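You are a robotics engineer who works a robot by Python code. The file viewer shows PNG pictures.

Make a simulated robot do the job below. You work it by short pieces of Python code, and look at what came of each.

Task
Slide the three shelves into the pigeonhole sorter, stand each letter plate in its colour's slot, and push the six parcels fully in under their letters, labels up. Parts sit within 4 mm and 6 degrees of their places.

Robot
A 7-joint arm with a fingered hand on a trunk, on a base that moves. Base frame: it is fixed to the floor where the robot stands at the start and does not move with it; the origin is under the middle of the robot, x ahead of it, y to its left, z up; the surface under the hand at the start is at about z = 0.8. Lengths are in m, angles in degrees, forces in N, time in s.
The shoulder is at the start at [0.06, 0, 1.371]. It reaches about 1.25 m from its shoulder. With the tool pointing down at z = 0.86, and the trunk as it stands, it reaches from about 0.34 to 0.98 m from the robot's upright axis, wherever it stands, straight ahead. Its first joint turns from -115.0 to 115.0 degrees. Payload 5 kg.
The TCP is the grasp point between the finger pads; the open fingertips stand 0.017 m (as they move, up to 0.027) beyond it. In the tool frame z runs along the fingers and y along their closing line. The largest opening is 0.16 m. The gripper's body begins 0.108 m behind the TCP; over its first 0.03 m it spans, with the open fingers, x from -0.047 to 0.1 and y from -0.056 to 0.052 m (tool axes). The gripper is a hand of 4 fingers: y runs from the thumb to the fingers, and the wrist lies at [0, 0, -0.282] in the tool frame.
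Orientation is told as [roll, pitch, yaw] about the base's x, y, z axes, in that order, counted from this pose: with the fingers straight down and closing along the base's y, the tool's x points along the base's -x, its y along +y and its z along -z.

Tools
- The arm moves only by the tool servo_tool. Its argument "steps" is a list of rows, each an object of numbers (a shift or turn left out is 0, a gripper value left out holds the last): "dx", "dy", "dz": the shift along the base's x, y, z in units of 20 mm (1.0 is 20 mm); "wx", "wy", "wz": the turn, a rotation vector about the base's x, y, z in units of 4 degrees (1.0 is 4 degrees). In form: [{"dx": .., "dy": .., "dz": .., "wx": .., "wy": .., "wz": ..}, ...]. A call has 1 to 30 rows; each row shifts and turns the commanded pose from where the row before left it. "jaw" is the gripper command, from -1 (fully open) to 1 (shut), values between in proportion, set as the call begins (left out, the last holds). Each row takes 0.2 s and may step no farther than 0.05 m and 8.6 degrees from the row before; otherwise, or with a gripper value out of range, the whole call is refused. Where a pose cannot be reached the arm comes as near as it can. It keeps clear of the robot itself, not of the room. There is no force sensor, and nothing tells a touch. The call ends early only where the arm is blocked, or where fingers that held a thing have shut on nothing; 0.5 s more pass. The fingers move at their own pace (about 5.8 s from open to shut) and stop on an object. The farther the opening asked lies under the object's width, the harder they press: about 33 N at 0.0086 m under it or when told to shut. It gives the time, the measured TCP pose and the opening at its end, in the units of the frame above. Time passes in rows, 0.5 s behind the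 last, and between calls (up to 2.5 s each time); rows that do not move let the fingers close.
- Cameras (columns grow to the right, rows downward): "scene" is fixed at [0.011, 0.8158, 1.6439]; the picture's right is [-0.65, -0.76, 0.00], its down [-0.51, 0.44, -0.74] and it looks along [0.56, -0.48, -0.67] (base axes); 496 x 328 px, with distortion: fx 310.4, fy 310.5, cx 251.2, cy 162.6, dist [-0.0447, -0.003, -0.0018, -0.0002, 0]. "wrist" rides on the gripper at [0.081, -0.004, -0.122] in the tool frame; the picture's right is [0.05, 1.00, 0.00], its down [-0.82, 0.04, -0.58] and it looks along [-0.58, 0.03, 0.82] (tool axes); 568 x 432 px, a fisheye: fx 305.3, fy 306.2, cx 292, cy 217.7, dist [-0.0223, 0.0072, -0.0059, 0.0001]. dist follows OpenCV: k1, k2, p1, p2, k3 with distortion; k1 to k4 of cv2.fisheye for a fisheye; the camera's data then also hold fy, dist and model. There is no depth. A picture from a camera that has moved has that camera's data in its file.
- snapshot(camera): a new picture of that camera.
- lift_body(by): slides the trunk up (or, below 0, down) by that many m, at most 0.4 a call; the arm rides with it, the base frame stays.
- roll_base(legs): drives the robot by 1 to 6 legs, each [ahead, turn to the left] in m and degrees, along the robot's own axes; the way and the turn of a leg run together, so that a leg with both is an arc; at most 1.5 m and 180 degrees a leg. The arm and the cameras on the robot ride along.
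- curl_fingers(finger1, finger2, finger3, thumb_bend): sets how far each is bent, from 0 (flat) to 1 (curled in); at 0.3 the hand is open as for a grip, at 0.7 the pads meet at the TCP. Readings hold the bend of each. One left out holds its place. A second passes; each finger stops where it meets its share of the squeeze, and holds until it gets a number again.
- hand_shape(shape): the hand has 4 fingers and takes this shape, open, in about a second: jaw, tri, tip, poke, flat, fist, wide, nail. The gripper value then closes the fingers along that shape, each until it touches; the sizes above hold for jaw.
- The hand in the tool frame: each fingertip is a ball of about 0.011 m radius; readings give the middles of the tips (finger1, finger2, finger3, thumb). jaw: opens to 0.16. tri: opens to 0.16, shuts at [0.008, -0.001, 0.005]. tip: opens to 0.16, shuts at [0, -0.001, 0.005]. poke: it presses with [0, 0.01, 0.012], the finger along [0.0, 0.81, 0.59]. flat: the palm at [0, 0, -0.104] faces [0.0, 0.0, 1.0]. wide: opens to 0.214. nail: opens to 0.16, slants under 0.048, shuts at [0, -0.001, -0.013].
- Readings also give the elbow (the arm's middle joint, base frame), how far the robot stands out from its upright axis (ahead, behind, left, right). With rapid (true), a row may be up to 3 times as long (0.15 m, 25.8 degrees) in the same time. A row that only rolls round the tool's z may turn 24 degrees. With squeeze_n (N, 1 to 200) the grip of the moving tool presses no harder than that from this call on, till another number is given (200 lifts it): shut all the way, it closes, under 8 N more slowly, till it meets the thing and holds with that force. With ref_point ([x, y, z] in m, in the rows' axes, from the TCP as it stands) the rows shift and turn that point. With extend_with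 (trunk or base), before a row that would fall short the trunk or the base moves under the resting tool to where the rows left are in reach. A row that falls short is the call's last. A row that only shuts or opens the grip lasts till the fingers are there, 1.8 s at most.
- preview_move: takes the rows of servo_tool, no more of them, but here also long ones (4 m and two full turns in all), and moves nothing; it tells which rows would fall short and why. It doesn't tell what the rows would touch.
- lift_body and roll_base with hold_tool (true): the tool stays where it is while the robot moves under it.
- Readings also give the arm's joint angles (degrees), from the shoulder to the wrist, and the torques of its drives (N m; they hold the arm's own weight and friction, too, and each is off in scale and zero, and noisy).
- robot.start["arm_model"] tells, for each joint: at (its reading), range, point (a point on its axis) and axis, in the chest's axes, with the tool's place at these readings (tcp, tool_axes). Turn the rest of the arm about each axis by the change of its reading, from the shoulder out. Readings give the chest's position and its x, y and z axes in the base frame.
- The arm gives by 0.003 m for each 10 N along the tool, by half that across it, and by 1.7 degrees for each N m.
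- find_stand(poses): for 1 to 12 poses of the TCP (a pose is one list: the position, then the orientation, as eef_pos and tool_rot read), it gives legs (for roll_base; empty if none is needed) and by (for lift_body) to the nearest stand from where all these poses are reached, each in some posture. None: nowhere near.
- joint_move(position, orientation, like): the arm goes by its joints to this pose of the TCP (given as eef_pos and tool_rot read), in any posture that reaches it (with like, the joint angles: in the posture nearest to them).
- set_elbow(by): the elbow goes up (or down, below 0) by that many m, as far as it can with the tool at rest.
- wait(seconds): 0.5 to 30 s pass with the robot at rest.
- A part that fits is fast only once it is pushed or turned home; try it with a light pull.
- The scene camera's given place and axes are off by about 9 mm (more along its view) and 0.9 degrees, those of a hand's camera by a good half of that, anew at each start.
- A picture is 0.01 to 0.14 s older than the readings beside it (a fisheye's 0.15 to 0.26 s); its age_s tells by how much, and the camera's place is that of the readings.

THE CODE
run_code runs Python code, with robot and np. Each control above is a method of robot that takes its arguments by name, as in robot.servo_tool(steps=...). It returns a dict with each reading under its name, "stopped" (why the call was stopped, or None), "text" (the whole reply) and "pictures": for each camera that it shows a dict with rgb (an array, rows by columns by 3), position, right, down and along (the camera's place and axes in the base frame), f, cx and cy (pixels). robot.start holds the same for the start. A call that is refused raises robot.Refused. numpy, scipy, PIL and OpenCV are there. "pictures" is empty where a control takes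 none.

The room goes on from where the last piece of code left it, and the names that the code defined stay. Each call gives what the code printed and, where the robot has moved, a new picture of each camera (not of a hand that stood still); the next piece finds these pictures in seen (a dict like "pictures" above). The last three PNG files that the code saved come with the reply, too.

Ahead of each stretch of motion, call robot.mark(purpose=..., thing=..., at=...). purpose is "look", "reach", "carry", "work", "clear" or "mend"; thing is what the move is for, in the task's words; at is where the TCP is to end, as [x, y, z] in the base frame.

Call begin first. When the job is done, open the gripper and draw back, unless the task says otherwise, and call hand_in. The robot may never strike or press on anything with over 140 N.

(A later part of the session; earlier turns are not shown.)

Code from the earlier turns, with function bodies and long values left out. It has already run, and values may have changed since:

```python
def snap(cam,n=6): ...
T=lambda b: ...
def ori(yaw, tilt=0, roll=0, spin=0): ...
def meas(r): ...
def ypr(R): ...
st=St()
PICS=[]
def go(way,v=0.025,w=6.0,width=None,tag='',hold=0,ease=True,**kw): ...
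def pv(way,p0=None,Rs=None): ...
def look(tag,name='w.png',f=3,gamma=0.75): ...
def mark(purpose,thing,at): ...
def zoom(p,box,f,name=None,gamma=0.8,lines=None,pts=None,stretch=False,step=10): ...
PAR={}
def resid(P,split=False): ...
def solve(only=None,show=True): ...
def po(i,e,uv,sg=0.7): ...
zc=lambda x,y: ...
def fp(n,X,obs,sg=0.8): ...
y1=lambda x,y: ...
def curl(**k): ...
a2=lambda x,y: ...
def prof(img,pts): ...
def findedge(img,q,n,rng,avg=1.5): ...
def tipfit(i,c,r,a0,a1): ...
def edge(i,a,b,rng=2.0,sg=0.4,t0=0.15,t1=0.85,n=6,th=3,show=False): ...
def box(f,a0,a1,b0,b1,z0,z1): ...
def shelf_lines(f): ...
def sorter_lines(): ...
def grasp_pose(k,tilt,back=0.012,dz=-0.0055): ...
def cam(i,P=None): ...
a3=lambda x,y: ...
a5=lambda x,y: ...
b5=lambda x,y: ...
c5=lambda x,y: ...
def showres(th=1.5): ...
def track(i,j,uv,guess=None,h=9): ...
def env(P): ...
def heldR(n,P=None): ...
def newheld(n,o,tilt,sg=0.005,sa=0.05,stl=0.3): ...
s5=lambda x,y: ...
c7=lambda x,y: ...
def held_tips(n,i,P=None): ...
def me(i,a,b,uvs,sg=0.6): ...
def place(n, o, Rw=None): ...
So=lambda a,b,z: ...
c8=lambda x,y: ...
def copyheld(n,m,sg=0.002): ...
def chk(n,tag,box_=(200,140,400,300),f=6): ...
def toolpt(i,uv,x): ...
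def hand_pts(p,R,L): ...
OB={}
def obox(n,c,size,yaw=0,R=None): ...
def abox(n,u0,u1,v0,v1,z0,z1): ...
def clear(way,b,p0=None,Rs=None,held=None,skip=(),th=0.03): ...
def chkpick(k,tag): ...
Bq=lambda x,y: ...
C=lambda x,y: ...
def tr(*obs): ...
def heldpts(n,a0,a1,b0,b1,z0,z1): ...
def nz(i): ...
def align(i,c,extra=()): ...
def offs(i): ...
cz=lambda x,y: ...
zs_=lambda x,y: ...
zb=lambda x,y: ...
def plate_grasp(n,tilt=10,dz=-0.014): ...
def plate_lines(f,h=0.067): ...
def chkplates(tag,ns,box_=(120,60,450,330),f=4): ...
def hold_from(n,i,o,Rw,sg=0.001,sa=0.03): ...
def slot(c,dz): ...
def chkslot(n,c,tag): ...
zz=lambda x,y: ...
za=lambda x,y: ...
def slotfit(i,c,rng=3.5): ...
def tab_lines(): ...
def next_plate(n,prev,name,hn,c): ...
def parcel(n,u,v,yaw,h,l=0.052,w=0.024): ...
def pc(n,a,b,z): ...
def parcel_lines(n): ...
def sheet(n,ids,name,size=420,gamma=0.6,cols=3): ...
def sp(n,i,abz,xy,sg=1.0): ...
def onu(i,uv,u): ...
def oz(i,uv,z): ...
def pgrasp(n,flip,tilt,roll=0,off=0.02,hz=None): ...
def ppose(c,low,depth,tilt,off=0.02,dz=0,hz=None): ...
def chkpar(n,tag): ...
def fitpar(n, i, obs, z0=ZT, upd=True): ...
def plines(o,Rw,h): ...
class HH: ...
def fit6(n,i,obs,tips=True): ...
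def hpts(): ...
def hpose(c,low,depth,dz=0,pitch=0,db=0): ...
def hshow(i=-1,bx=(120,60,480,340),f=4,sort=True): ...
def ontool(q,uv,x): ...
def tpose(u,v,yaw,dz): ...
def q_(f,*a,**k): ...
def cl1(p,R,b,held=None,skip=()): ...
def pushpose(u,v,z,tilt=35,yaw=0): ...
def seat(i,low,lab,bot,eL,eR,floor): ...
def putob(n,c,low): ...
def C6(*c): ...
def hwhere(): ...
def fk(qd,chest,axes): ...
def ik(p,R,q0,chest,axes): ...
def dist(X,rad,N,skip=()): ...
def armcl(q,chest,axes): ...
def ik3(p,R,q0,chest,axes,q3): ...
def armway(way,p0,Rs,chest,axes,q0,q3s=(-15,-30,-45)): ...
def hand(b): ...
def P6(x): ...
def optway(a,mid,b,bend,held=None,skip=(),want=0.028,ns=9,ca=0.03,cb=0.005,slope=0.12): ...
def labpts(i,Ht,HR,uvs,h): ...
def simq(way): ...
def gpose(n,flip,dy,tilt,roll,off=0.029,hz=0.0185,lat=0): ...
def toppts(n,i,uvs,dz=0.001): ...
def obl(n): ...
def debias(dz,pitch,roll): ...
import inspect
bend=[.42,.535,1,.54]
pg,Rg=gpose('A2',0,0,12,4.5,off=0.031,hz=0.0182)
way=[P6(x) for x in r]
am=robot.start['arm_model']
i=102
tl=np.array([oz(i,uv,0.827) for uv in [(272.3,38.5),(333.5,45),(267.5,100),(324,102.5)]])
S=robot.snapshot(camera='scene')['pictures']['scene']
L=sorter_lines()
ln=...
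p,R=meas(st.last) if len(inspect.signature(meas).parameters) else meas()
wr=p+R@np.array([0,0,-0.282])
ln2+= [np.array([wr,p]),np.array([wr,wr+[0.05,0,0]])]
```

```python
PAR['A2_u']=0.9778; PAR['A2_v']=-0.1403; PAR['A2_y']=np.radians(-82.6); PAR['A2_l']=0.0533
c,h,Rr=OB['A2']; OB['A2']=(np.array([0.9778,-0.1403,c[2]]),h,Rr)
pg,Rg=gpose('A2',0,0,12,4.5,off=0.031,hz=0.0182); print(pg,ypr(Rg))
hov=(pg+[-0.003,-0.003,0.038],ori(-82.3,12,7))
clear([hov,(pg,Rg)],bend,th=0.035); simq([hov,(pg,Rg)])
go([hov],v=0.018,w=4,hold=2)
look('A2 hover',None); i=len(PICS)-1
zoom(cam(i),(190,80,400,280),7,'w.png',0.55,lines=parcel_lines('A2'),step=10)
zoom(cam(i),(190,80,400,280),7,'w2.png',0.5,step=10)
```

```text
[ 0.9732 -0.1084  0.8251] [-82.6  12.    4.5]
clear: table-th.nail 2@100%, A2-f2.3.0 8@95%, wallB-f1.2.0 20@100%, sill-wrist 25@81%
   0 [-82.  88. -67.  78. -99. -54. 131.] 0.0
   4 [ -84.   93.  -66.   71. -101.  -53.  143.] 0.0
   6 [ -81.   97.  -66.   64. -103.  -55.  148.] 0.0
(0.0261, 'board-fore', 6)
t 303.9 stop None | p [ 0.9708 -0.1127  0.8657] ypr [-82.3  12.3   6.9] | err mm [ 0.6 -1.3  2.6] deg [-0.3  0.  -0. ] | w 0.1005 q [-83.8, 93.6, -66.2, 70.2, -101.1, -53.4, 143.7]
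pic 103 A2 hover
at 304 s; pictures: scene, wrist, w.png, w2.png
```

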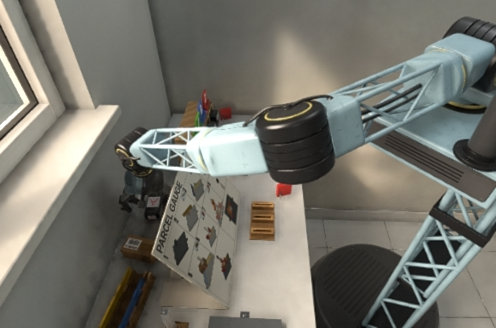

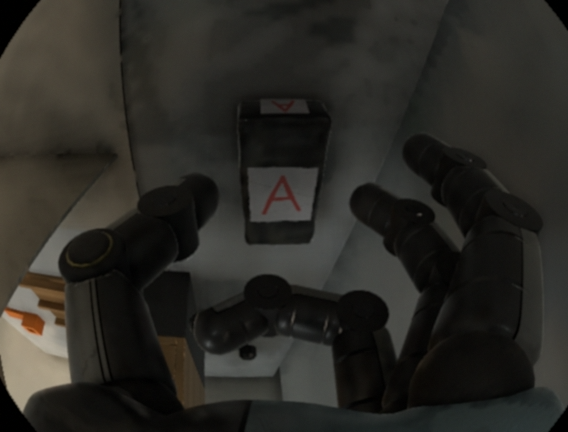

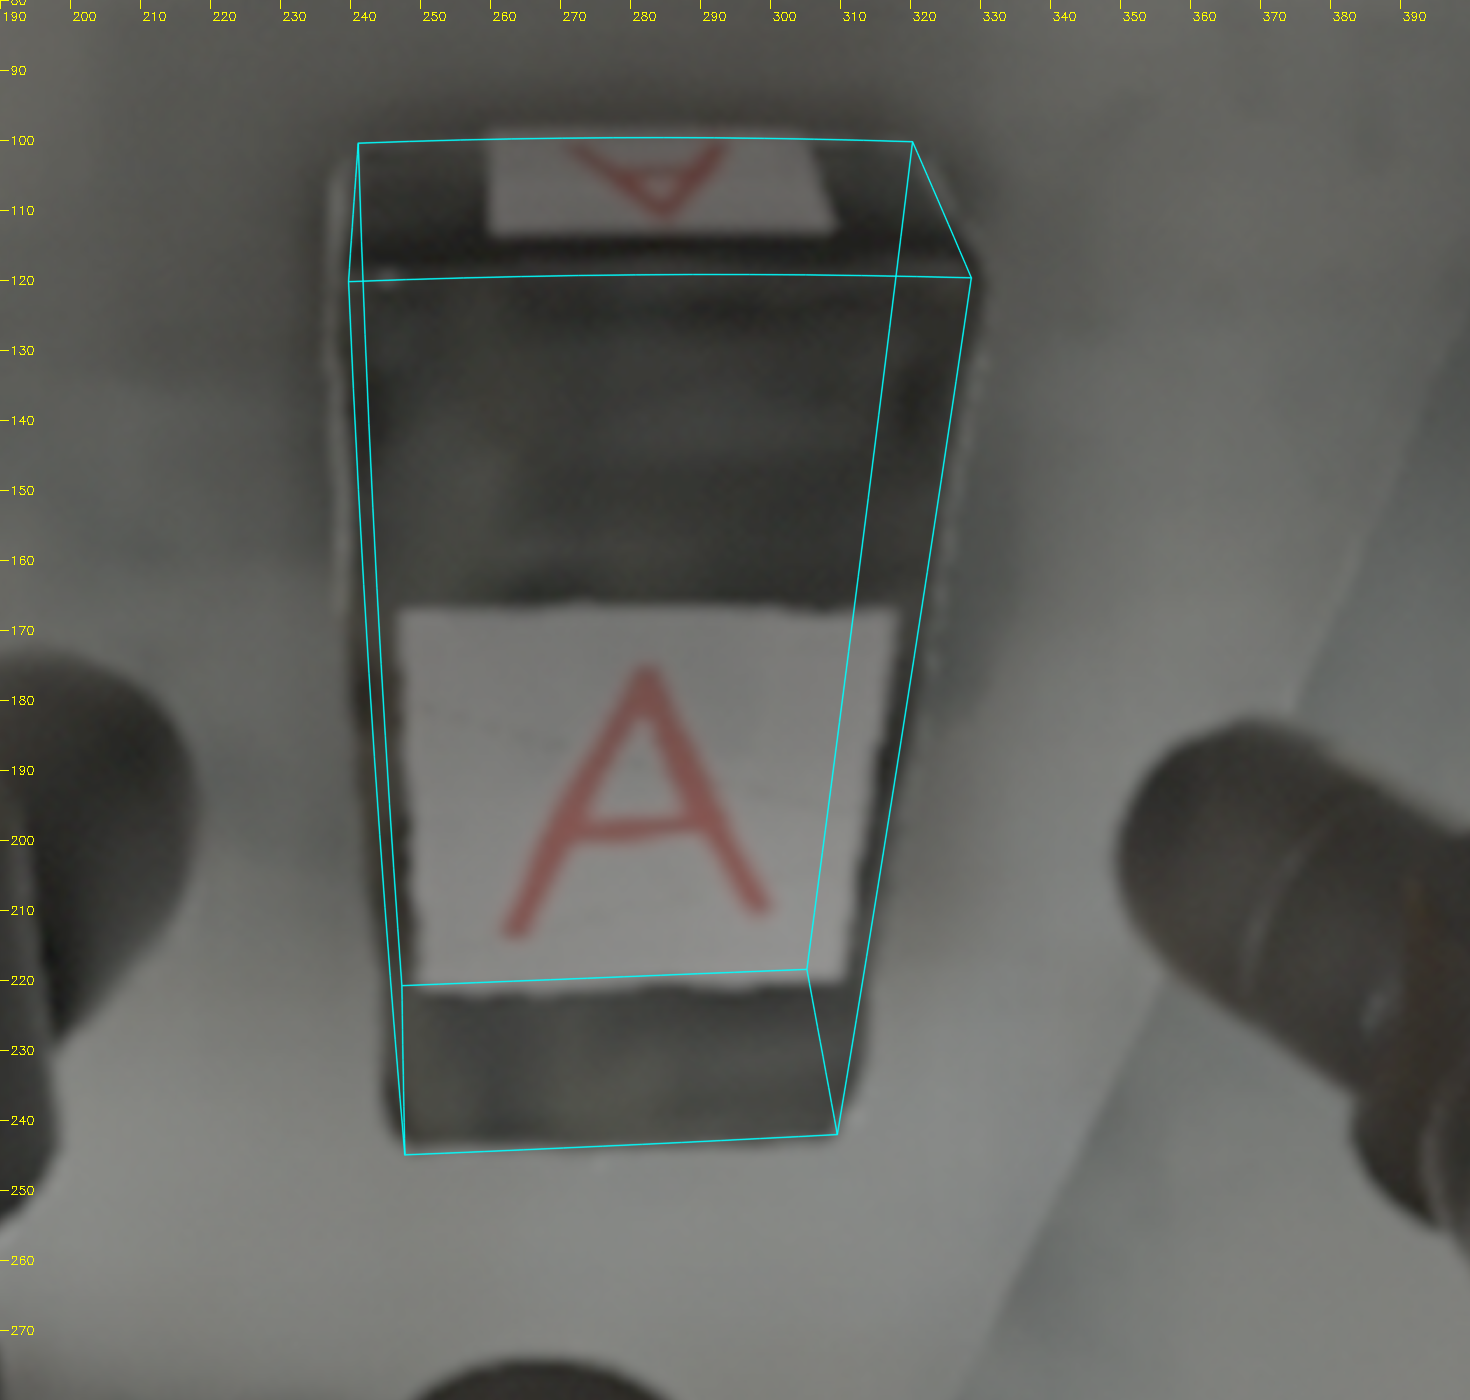

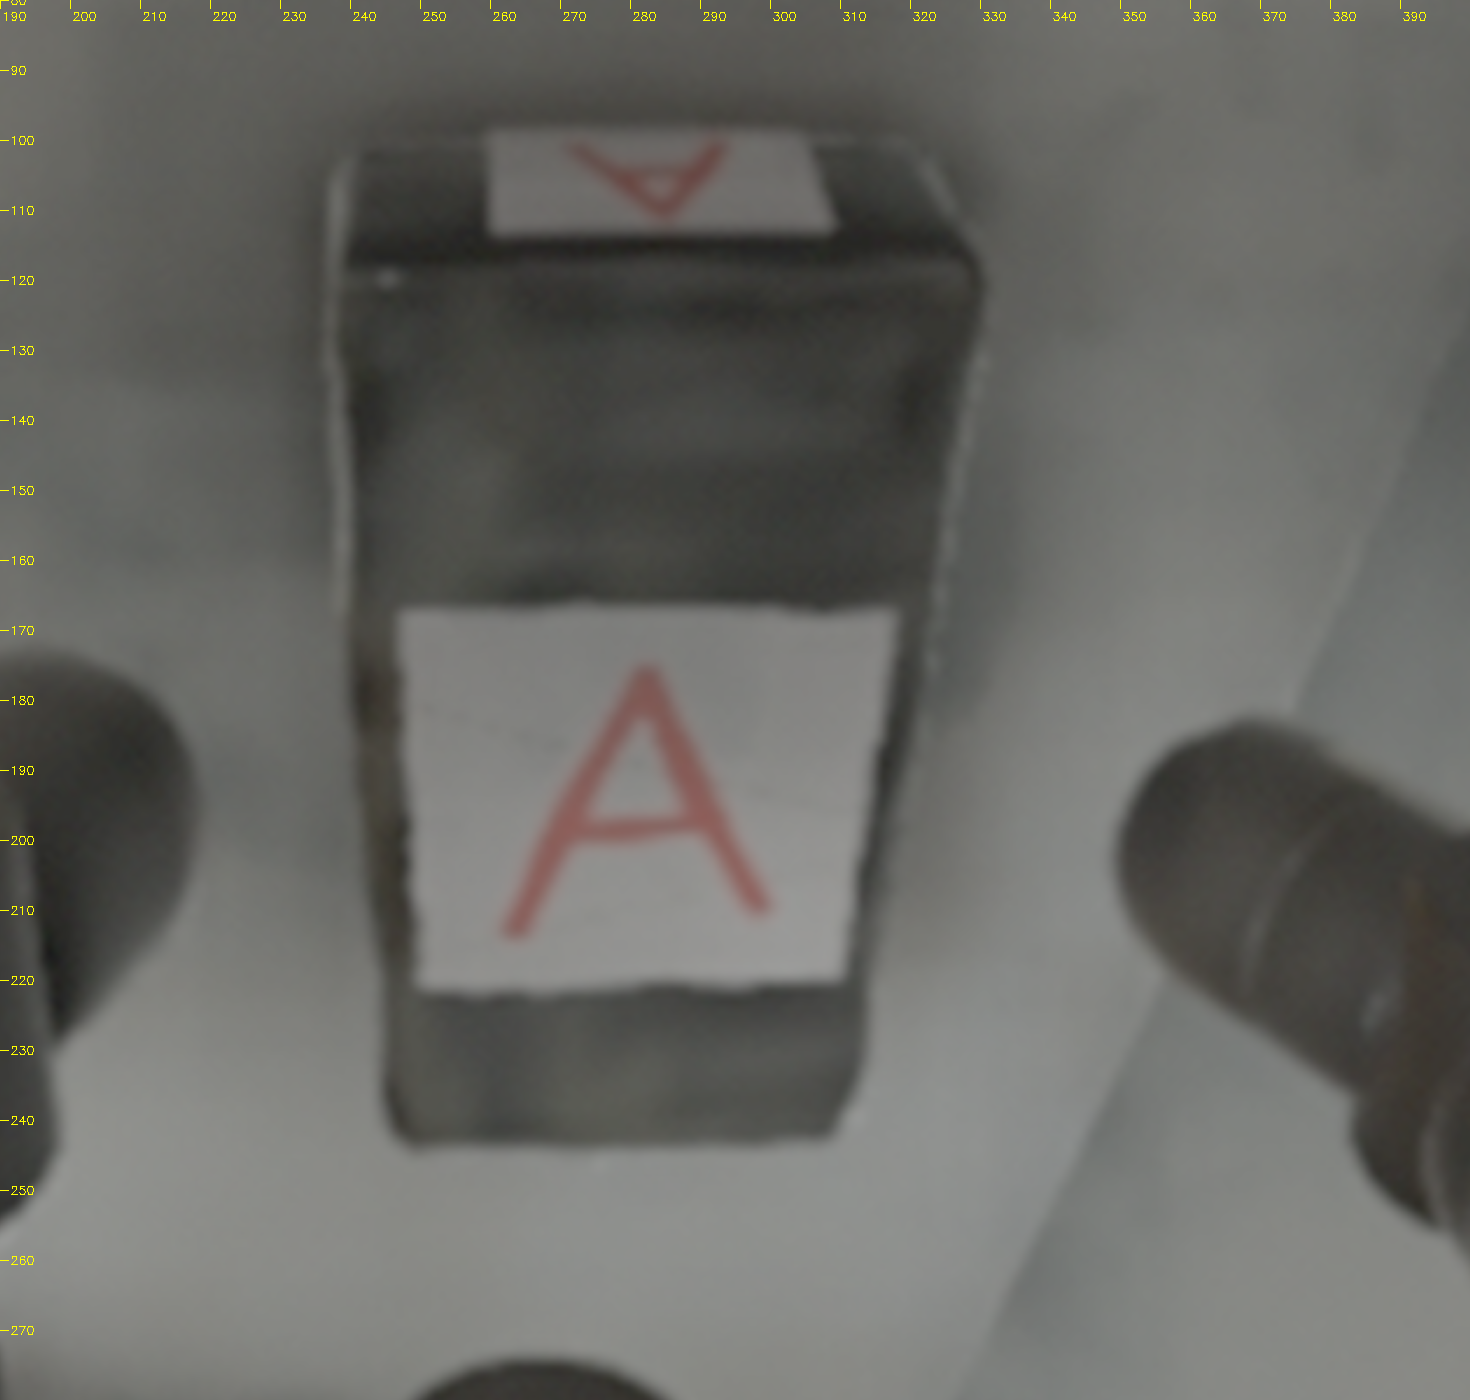

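```python
i=103
fitpar('A2',i,C6([(240,101.5),(321,100),(238,119),(330,117.5),(246.5,244.3),(310.5,242.5)]))
TP=toppts('A2',i,[(246.5,166.7),(318.3,166.7),(249.3,221.3),(310.8,220.3)]); print(TP)
pg,Rg=gpose('A2',0,0,12,4.5,off=0.031,hz=0.0182); print(pg,ypr(Rg))
p,R=meas(st.last) if len(inspect.signature(meas).parameters) else meas()
el=T(np.array(st.last['elbow'])); wr=p+R@np.array([0,0,-0.282]); print('elbow',el,'wrist',wr)
def gap(el,wr):
    d=(el-wr)[[0,2]]; L=np.linalg.norm(d); d/=L; x=np.array([0.832,1.069])-wr[[0,2]]
    s=x@d; return np.linalg.norm(x-s*d), s/L*np.linalg.norm(el-wr)
print('now',gap(el,wr))
wg=pg+Rg@np.array([0,0,-0.282]); print(wg,'at grasp ~',gap(el+[0.003,-0.015,-0.030],wg))
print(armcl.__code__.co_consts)
S=robot.snapshot(camera='scene')['pictures']['scene']
zoom(S,(90,90,300,260),7,'s.png',0.8,lines=[np.array([wr,el])]+[np.array([wr+(el-wr)*s+[0,0,-0.05],wr+(el-wr)*s+[0,0,0.05]]) for s in (0.1,0.2,0.3,0.4)],step=20)
```

```text
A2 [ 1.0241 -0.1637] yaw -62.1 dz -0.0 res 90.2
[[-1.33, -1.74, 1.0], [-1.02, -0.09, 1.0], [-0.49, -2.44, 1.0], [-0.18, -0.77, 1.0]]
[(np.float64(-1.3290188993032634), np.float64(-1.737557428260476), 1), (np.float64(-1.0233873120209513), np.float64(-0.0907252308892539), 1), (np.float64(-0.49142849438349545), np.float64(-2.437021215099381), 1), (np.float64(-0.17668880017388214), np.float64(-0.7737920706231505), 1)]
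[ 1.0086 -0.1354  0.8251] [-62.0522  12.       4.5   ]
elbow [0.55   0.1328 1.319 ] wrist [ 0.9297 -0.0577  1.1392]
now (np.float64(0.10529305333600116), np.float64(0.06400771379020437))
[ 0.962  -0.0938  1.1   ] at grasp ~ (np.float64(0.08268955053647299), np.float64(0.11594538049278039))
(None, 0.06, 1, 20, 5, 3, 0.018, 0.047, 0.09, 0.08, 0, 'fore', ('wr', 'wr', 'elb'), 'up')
at 304 s; pictures: s.png
```

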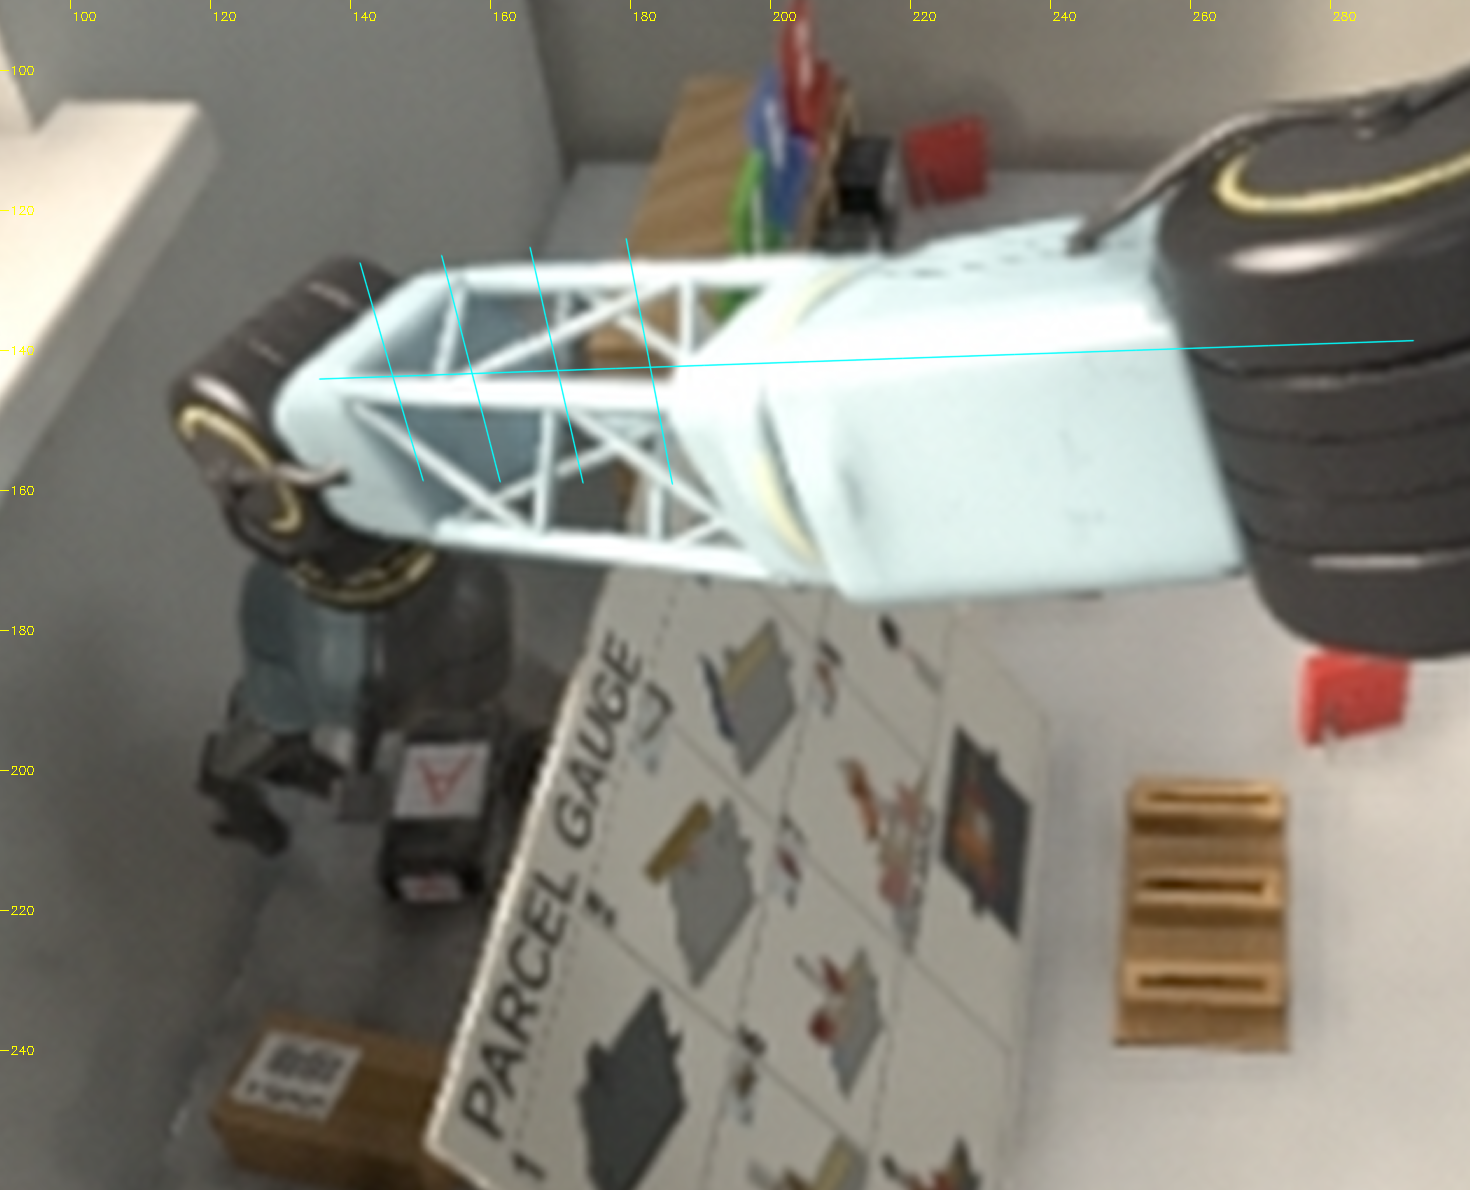

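```python
print(C6([0,1,2,3,4,5]))
PAR['A2_u']=0.9778; PAR['A2_v']=-0.1403; PAR['A2_y']=np.radians(-82.6); PAR['A2_l']=0.0533; PAR['A2_w']=0.0243; PAR['A2_h']=0.025
print({k:v for k,v in PAR.items() if k.startswith('A2')})
```

```text
[((-1, -1, 0), [0, 1, 2, 3, 4, 5])]
{'A2_u': 0.9778, 'A2_v': -0.1403, 'A2_y': np.float64(-1.4416419621473162), 'A2_l': 0.0533, 'A2_w': 0.0243, 'A2_h': 0.025}
at 304 s; pictures: none, as the robot has not moved
```

```python
print(C6(0,1,2,3,4,5))
i=103
fitpar('A2',i,C6((240,101.5),(321,100),(238,119),(330,117.5),(246.5,244.3),(310.5,242.5)))
TP=toppts('A2',i,[(246.5,166.7),(318.3,166.7),(249.3,221.3),(310.8,220.3)])
pg,Rg=gpose('A2',0,0,12,4.5,off=0.031,hz=0.0182); print(pg,ypr(Rg))
wg=pg+Rg@np.array([0,0,-0.282]); print(wg,'at grasp ~',gap(el+[0.003,-0.015,-0.030],wg),gap(el+[0.025,-0.03,0.03],wg))
print(OB['A2'])
```

```text
[((-1, -1, 0), 0), ((-1, 1, 0), 1), ((-1, -1, 1), 2), ((-1, 1, 1), 3), ((1, -1, 1), 4), ((1, 1, 1), 5)]
A2 [ 0.9775 -0.1393] yaw -82.5 dz 0.001 res 1.8
[[-0.4, -0.87, 1.0], [-0.38, 0.91, 1.0], [0.49, -0.88, 1.0], [0.52, 0.92, 1.0]]
[ 0.9728 -0.1074  0.8251] [-82.4832  12.       4.5   ]
[ 0.9437 -0.0521  1.1   ] at grasp ~ (np.float64(0.07657247009716159), np.float64(0.09345052163079846)) (np.float64(0.08822609903847253), np.float64(0.07960544663179361))
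(array([ 0.9778, -0.1403,  0.8131]), array([0.0533, 0.0243, 0.0121]), array([[ 0.1274,  0.9919,  0.    ],
       [-0.9919,  0.1274,  0.    ],
       [ 0.    ,  0.    ,  1.    ]]))
at 304 s; pictures: none, as the robot has not moved
```

```python
mark('reach','flat parcel A',pg)
r_=robot.set_elbow(by=0.06); st.last=r_
print(r_['stopped'],T(np.array(r_['elbow'])),r_['joint angles'],T(np.array(r_['eef_pos'])))
go([(pg+[0,0,-0.001],Rg)],v=0.011,hold=2)
look('A2 down',None); i=len(PICS)-1
zoom(cam(i),(150,90,430,300),5,'w.png',0.55,lines=parcel_lines('A2'),step=10)
```

```text
None [0.5672 0.1124 1.3708] [-80.2, 87.2, -55.0, 70.3, -113.7, -45.7, 146.6] [ 0.9709 -0.1129  0.8652]
t 306.5 stop None | p [ 0.9724 -0.1086  0.8244] ypr [-82.4  12.    4.3] | err mm [-0.4 -1.2  0.3] deg [-0.1  0.2  0.1] | w 0.1005 q [-77.6, 90.8, -53.3, 63.4, -117.8, -47.2, 151.8]
pic 104 A2 down
at 307 s; pictures: scene, wrist, w.png
```

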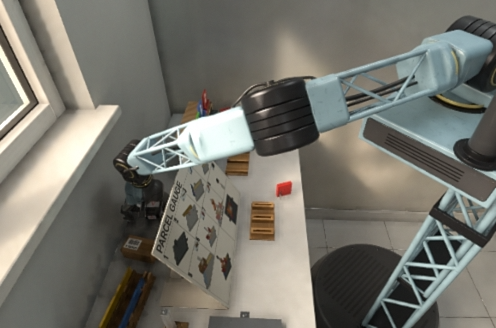

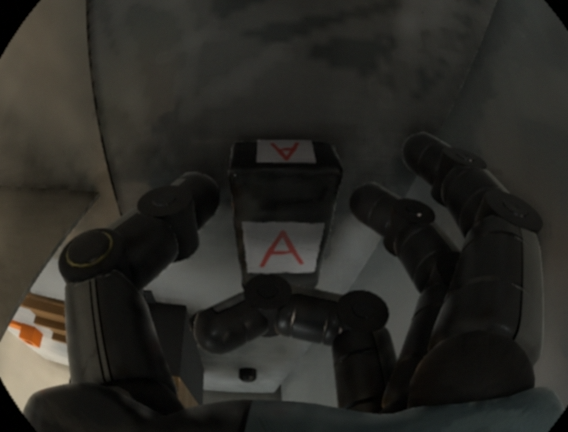

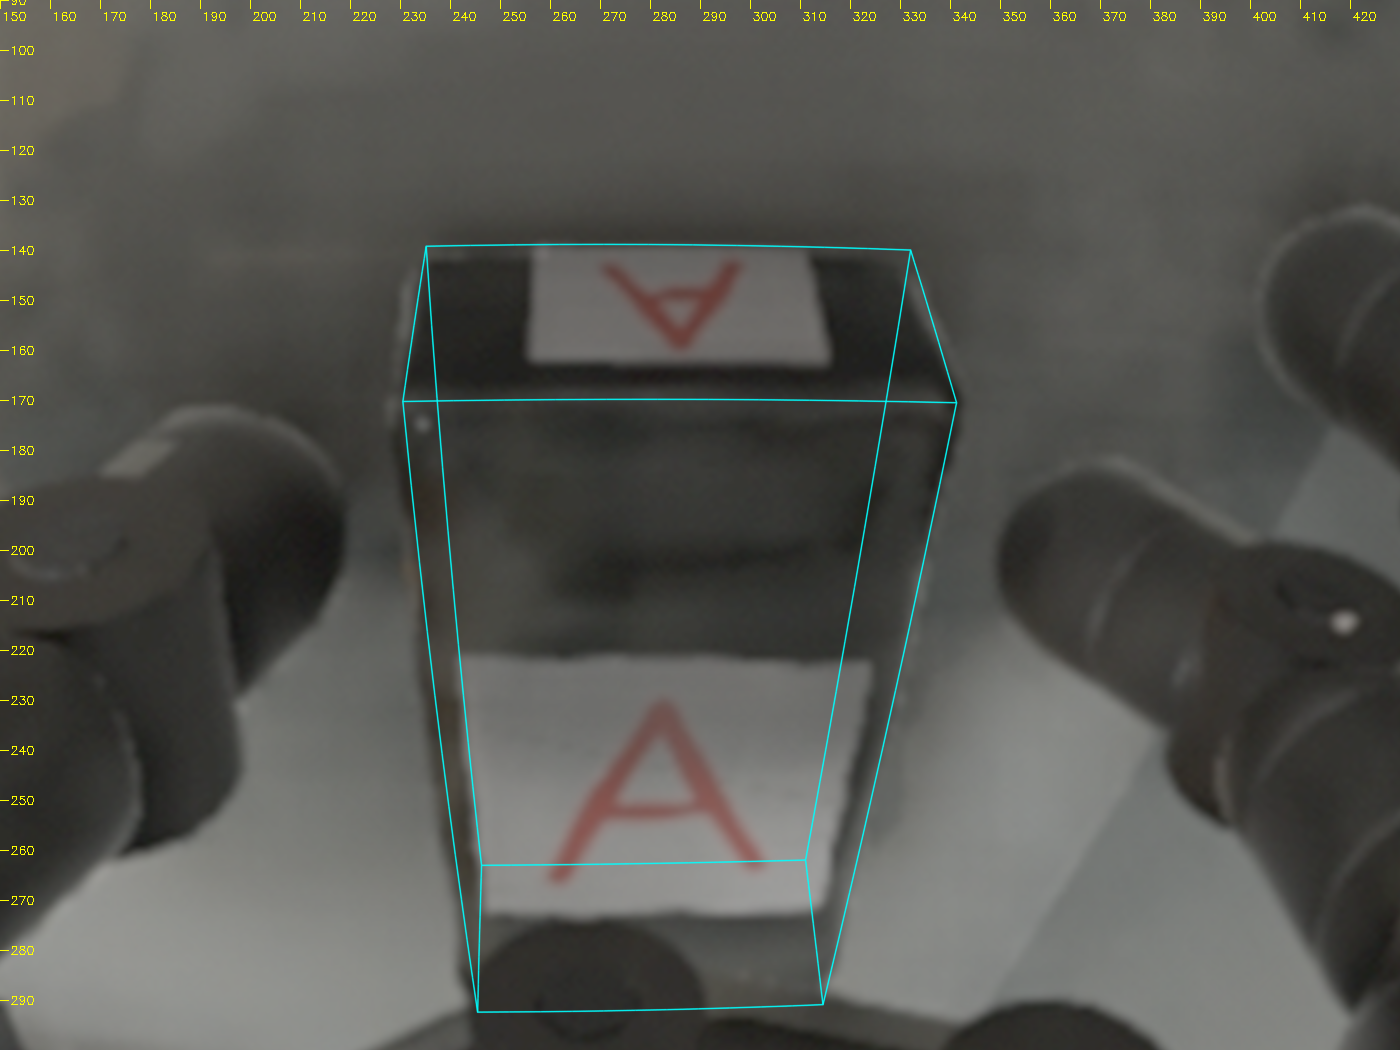

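```python
curl(finger2=.72,thumb_bend=.58)
st.last=robot.wait(seconds=0.5)
print(st.last['fingertips'],st.last['bend'])
look('A2 pinched',None); i=len(PICS)-1
zoom(cam(i),(190,120,390,300),7,'w.png',0.5,step=10)
```

```text
t 307.8 stop None | p [ 0.9716 -0.1082  0.8253] ypr [-82.4  12.    4.4] | err mm [-1.2 -0.8  1.2] deg [-0.   0.1  0.1] | w 0.0958 q [-77.7, 90.7, -53.2, 63.7, -117.8, -47.0, 151.6]
  tips [[0.0303, 0.0663, 0.0068], [0.0004, 0.0316, 0.0087], [-0.0299, -0.0252, -0.0532], [-0.0003, -0.0401, 0.0053]] bend [0.42, 0.58, 1.0, 0.57]
[[0.0303, 0.0663, 0.0068], [0.0005, 0.0335, 0.0091], [-0.0299, -0.0252, -0.0532], [0.0001, -0.0392, 0.0057]] [0.42, 0.58, 1.0, 0.58]
pic 105 A2 pinched
at 308 s; pictures: scene, wrist, w.png
```

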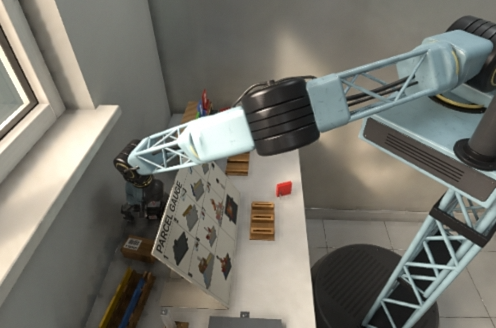

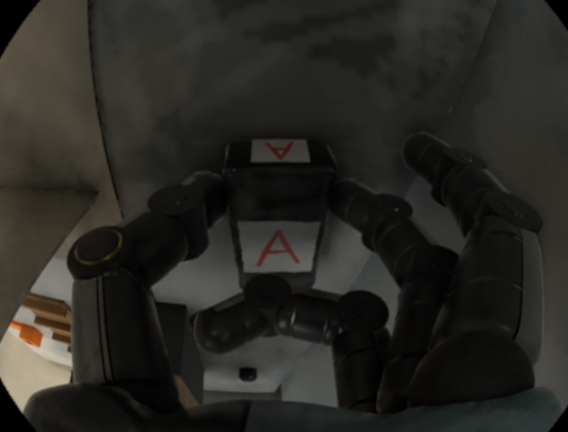

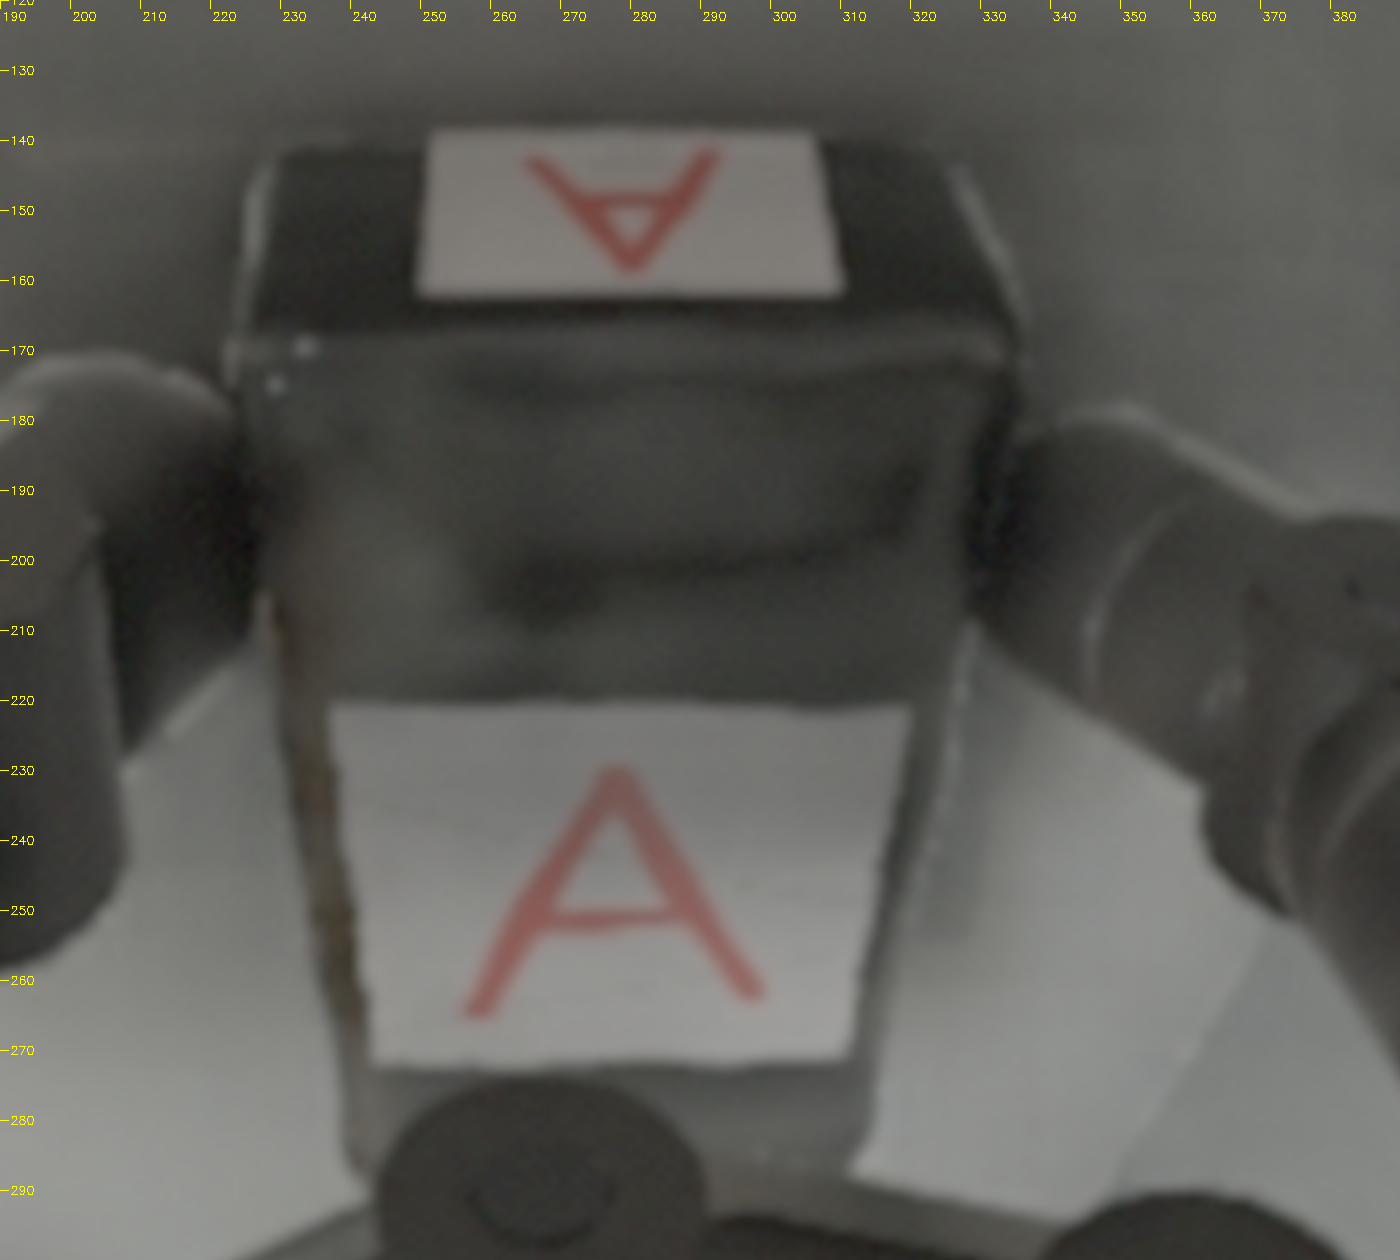

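```python
i=105
obs=C6((229,141.5),(326.5,141),(223.5,169),(336,168.5))+list(zip(TP,[(236.7,220.3),(320.3,221),(243,272.3),(311,271)]))
fit6('A2',i,obs); hwhere()
A2ob=OB.pop('A2')
mark('carry','flat parcel A',hpose(1,False,0.045,0)[0])
up=(pg+[-0.002,-0.008,0.040],ori(-82.3,12,6))
go([up],v=0.011,hold=2)
look('A2 lifted',None); i=len(PICS)-1
print(st.last['fingertips'])
zoom(cam(i),(190,120,390,300),7,'w.png',0.5,step=10)
```

```text
A2 o [ 0.974  -0.1393  0.8015] yaw,pitch(down+),roll [-82.5  -0.6  -0.5] res 1.8 tips [array([-0.03  ,  0.0358,  0.0184]), array([-0.0301, -0.0369,  0.0155])]
parcel [ 0.974  -0.1393  0.8015] [-82.5106  -0.5832  -0.542 ] tips [array([ 1.0058, -0.1047,  0.8193]), array([ 0.9337, -0.1141,  0.8171])]
t 309.9 stop None | p [ 0.9711 -0.1153  0.8638] ypr [-82.3  12.2   5.8] | err mm [ 0.3  0.1 -1.3] deg [-0.2  0.2  0. ] | w 0.0948 q [-78.8, 86.9, -53.6, 68.5, -116.9, -46.3, 148.3]
pic 106 A2 lifted
[[0.0303, 0.0663, 0.0068], [0.0005, 0.0342, 0.0089], [-0.0299, -0.0252, -0.0532], [-0.0001, -0.0383, 0.005]]
at 310 s; pictures: scene, wrist, w.png
```

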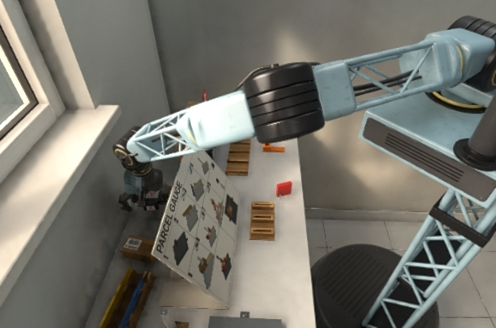

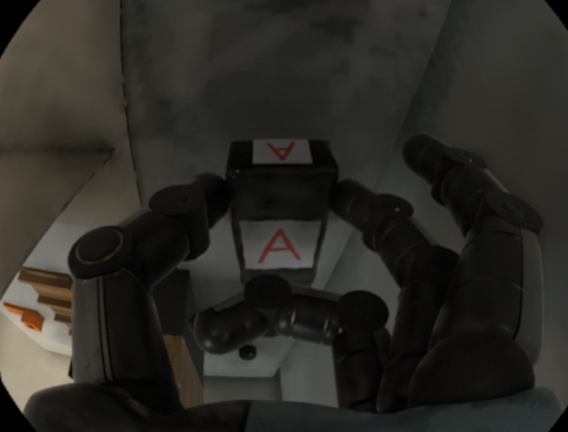

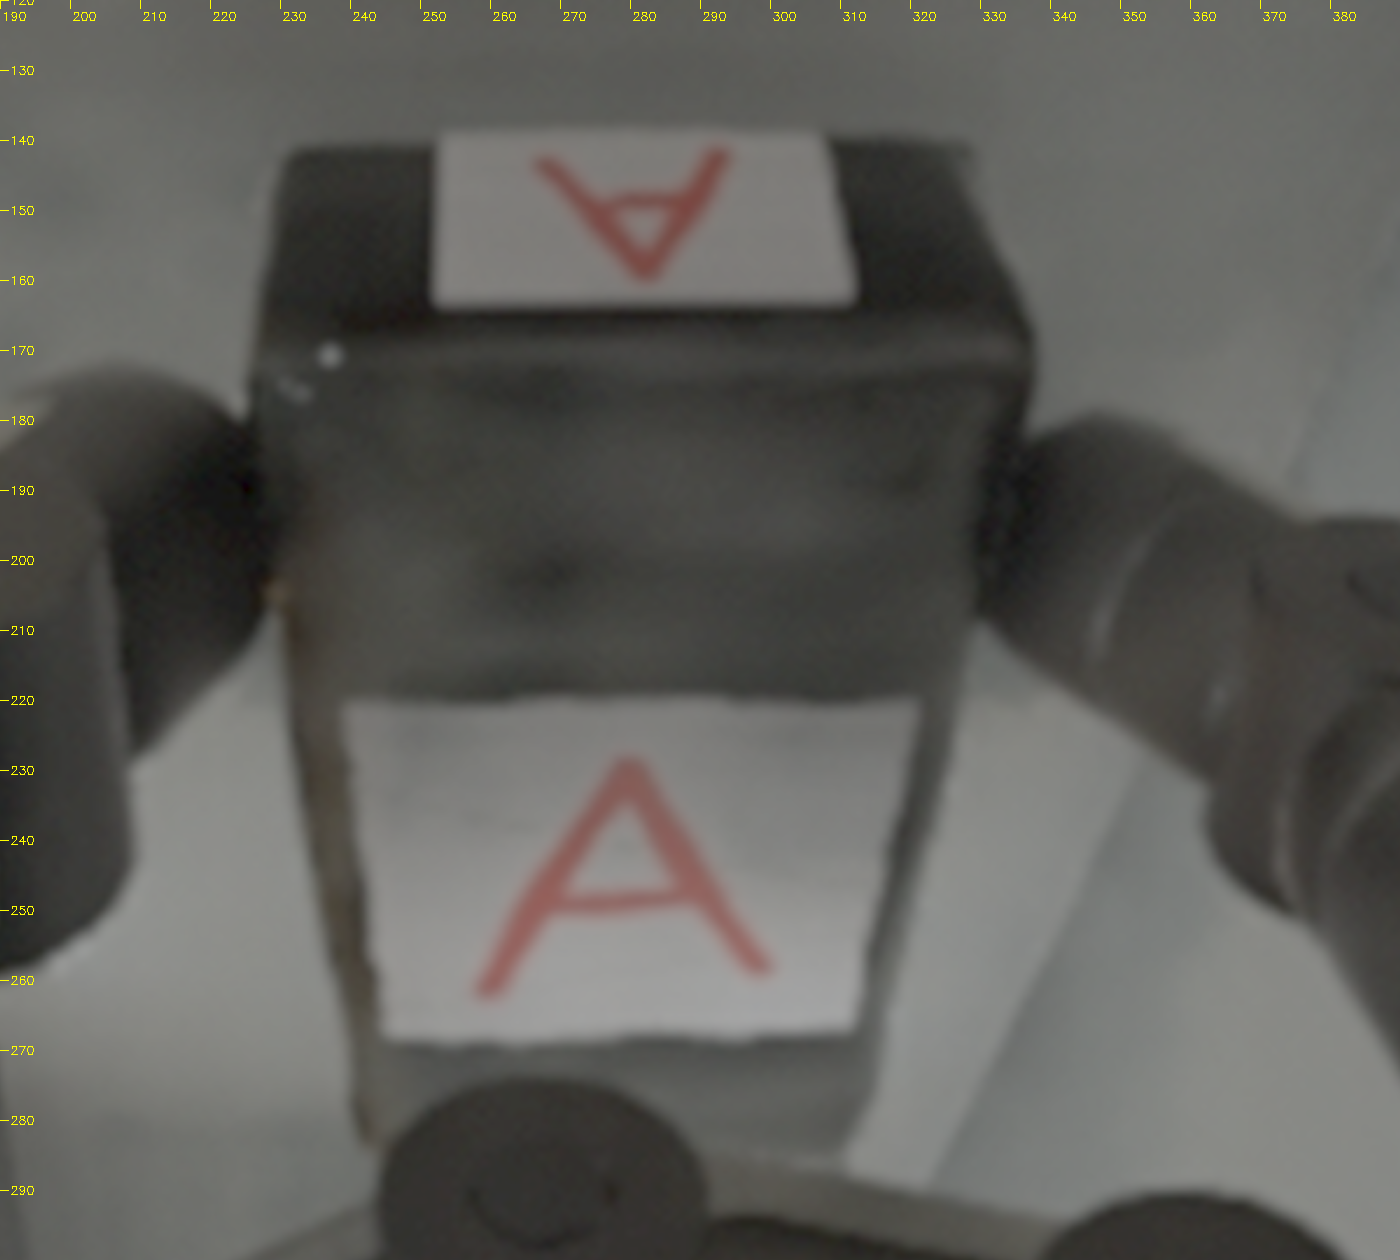

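```python
look('A2 lifted b',None); i=len(PICS)-1
zoom(cam(i),(190,120,390,300),7,'w.png',0.5,step=10)
obs=C6((231,141.5),(327.5,140.5),(225.5,171),(338,169.5))+list(zip(TP,[(238.5,220),(321.8,220),(244.5,268.7),(312,267.3)]))
fit6('A2',106,obs); hwhere()
```

```text
pic 107 A2 lifted b
A2 o [ 0.9751 -0.1461  0.838 ] yaw,pitch(down+),roll [-82.4   1.7   0.3] res 1.9 tips [array([-0.0305,  0.0356,  0.0197]), array([-0.0305, -0.0369,  0.0168])]
parcel [ 0.9751 -0.1461  0.838 ] [-82.3819   1.6872   0.3416] tips [array([ 1.0063, -0.1118,  0.8588]), array([ 0.9344, -0.1213,  0.8555])]
at 310 s; pictures: w.png
```

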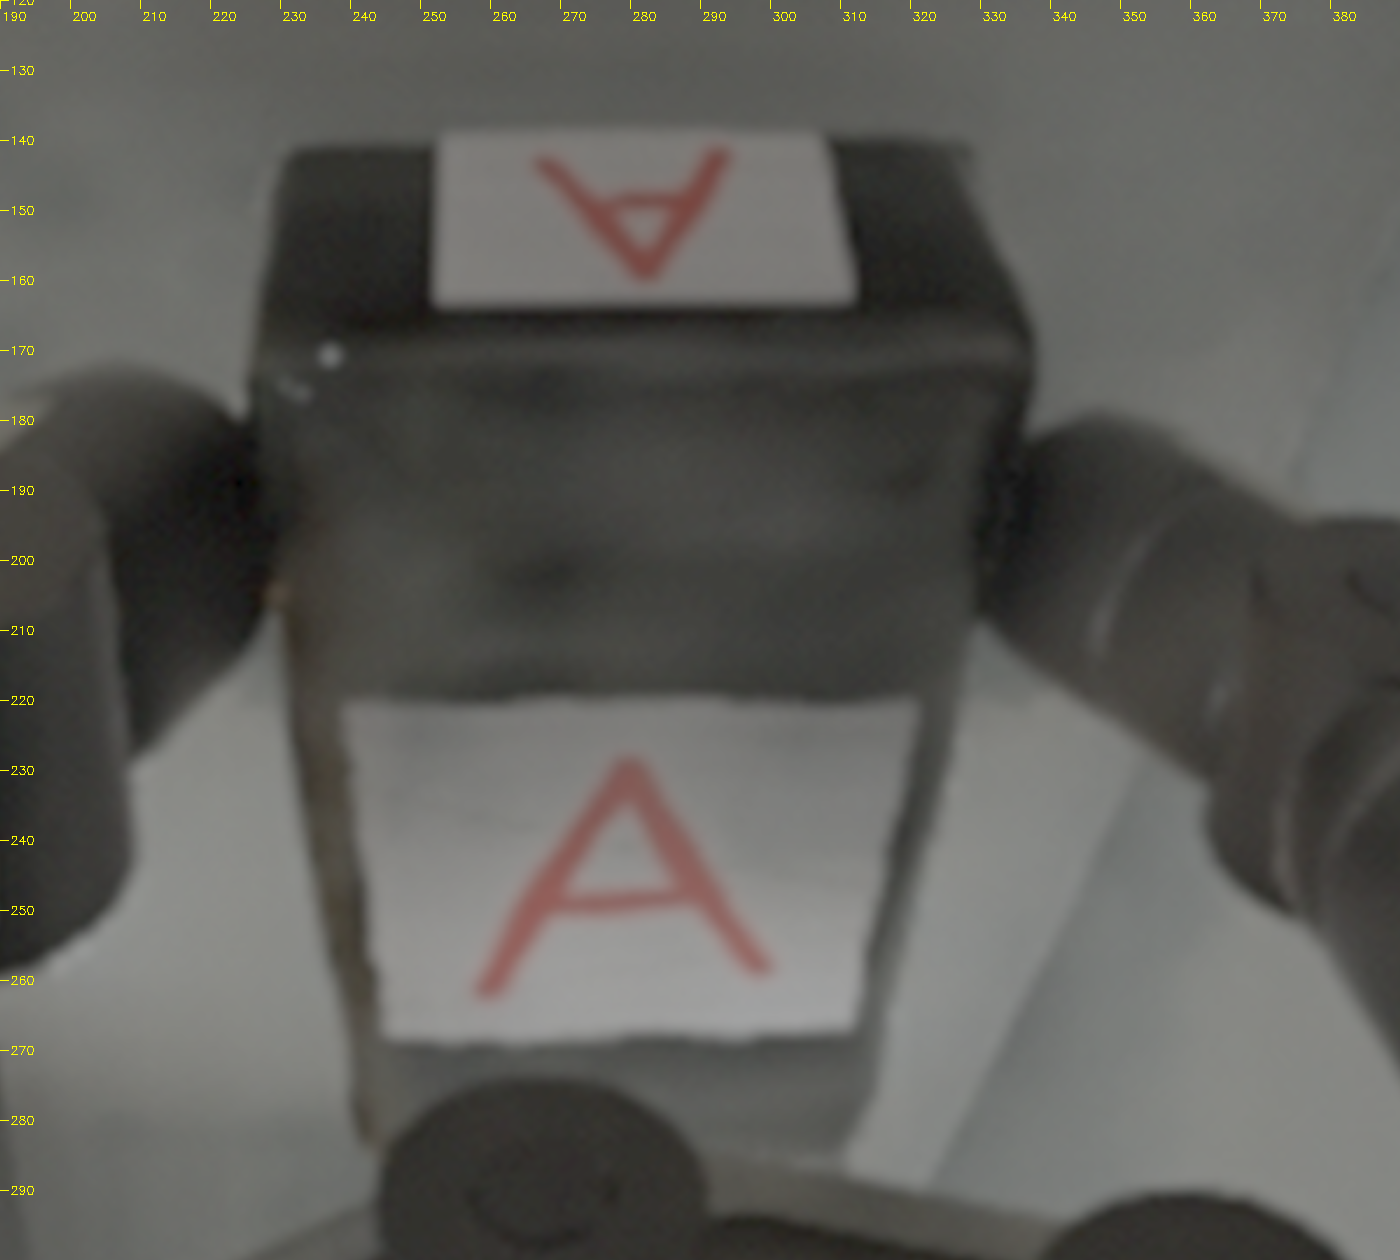

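```python
debias(0.0005,0.6,0.5); hwhere()
pe,Re=hpose(1,False,-0.022,0.0065,db=0.003); print(pe,ypr(Re))
hp=hpts(); print(hp.shape,hp.min(0),hp.max(0))
from scipy.spatial.transform import Rotation as Rot
piv=np.array([0,0,0.007])
d1=(Rot.from_rotvec([0,np.radians(18),0]).apply(hp-piv)+piv); d2=(Rot.from_rotvec([0,np.radians(-18),0]).apply(hp-piv)+piv)
dr=d1 if d1[:,2].max()>d2[:,2].max() else d2
held=np.r_[hp,dr]
bh=[.42,.58,1,.575]
a6=list(st.p)+list(ypr(st.R)); b6=list(pe+[-0.012,0,0.012])+list(ypr(Re))
mid=[[0.962,-0.17,0.94,-82,13,7],[0.945,-0.215,1.04,-80,15,6],[0.895,-0.275,1.125,-72,17,4],[0.80,-0.335,1.145,-58,17,4],[0.715,-0.345,1.10,-35,16,4],[0.690,-0.33,1.03,-12,15,4]]
r=optway(a6,mid,b6,bh,held=held,want=0.03,ca=0.015,cb=0.025)
way=[P6(x) for x in r[1:-1]]+[(pe+[-0.012,0,0.012],Re),(pe,Re)]
clear(way,bh,held=hp,th=0.04); clear(way,bh,held=held,th=0.03); simq(way); pv(way)
```

```text
parcel [ 0.9751 -0.1465  0.8375] [-82.3784   2.2872   0.8417] tips [array([ 1.0063, -0.1118,  0.8588]), array([ 0.9344, -0.1213,  0.8555])]
[ 0.7079 -0.317   0.9806] [ 0.3757 14.4475  4.8891]
(54, 3) [-0.0835 -0.0277 -0.0069] [0.0267 0.0233 0.0478]
[[0.971, -0.115, 0.865, -82.3, 12.0, 6.0], [0.958, -0.167, 0.95, -79.318, 14.107, 7.063], [0.945, -0.215, 1.046, -73.719, 17.086, 7.203], [0.885, -0.265, 1.111, -66.335, 18.438, 5.204], [0.802, -0.312, 1.14, -53.757, 20.297, 4.822], [0.727, -0.331, 1.125, -35.989, 20.874, 4.847], [0.699, -0.322, 1.05, -15.692, 16.546, 4.73], [0.696, -0.317, 0.993, 0.376, 14.447, 4.889]]
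clear: tab1-held 8@100%, sill-wrist 20@0%, shelves-held 22@100%, div3-held 23@100%, wallB-f1.2.0 23@0%, top-held 23@100%, div2-held 25@100%, qA-th.nail 29@47%, board-th.1.0 29@28%, B2-held 29@94%, slots-held 31@100%, back-held 33@27%, A1-held 34@100%, table-held 36@0%, qB-held 38@80%, tab2-held 40@100%
clear: tab1-held 8@100%, A1-held 10@100%, table-held 11@0%, sill-wrist 20@0%, shelves-held 22@100%, div3-held 23@100%, wallB-f1.2.0 23@0%, top-held 23@100%, div2-held 25@100%, B2-held 28@91%, qA-held 28@72%, qB-held 29@72%, board-th.1.0 29@28%
   0 [ -79.   87.  -54.   69. -116.  -46.  148.] 0.0
   4 [ -79.   79.  -55.   79. -117.  -44.  138.] 0.0
   8 [ -79.   70.  -56.   85. -121.  -42.  129.] 0.0
   12 [ -79.   62.  -57.   96. -123.  -40.  115.] 0.0
   16 [ -80.   53.  -58.  110. -114.  -33.   86.] 0.0
   20 [-77.  49. -60. 125. -89. -36.  34.] 0.0
   24 [-73.  60. -60. 124. -80. -52.   4.] 0.0
   27 [-71.  69. -58. 119. -77. -59.  -7.] 0.0
(0.026, 'sill-wr', 0)
every row is in reach
fingertips at the last pose, as now bent (base frame): [[0.65, 0.321, 0.972], [0.694, 0.32, 0.975], [0.75, 0.286, 1.037], [0.746, 0.27, 0.973]]
at 310 s; pictures: scene, wrist
```

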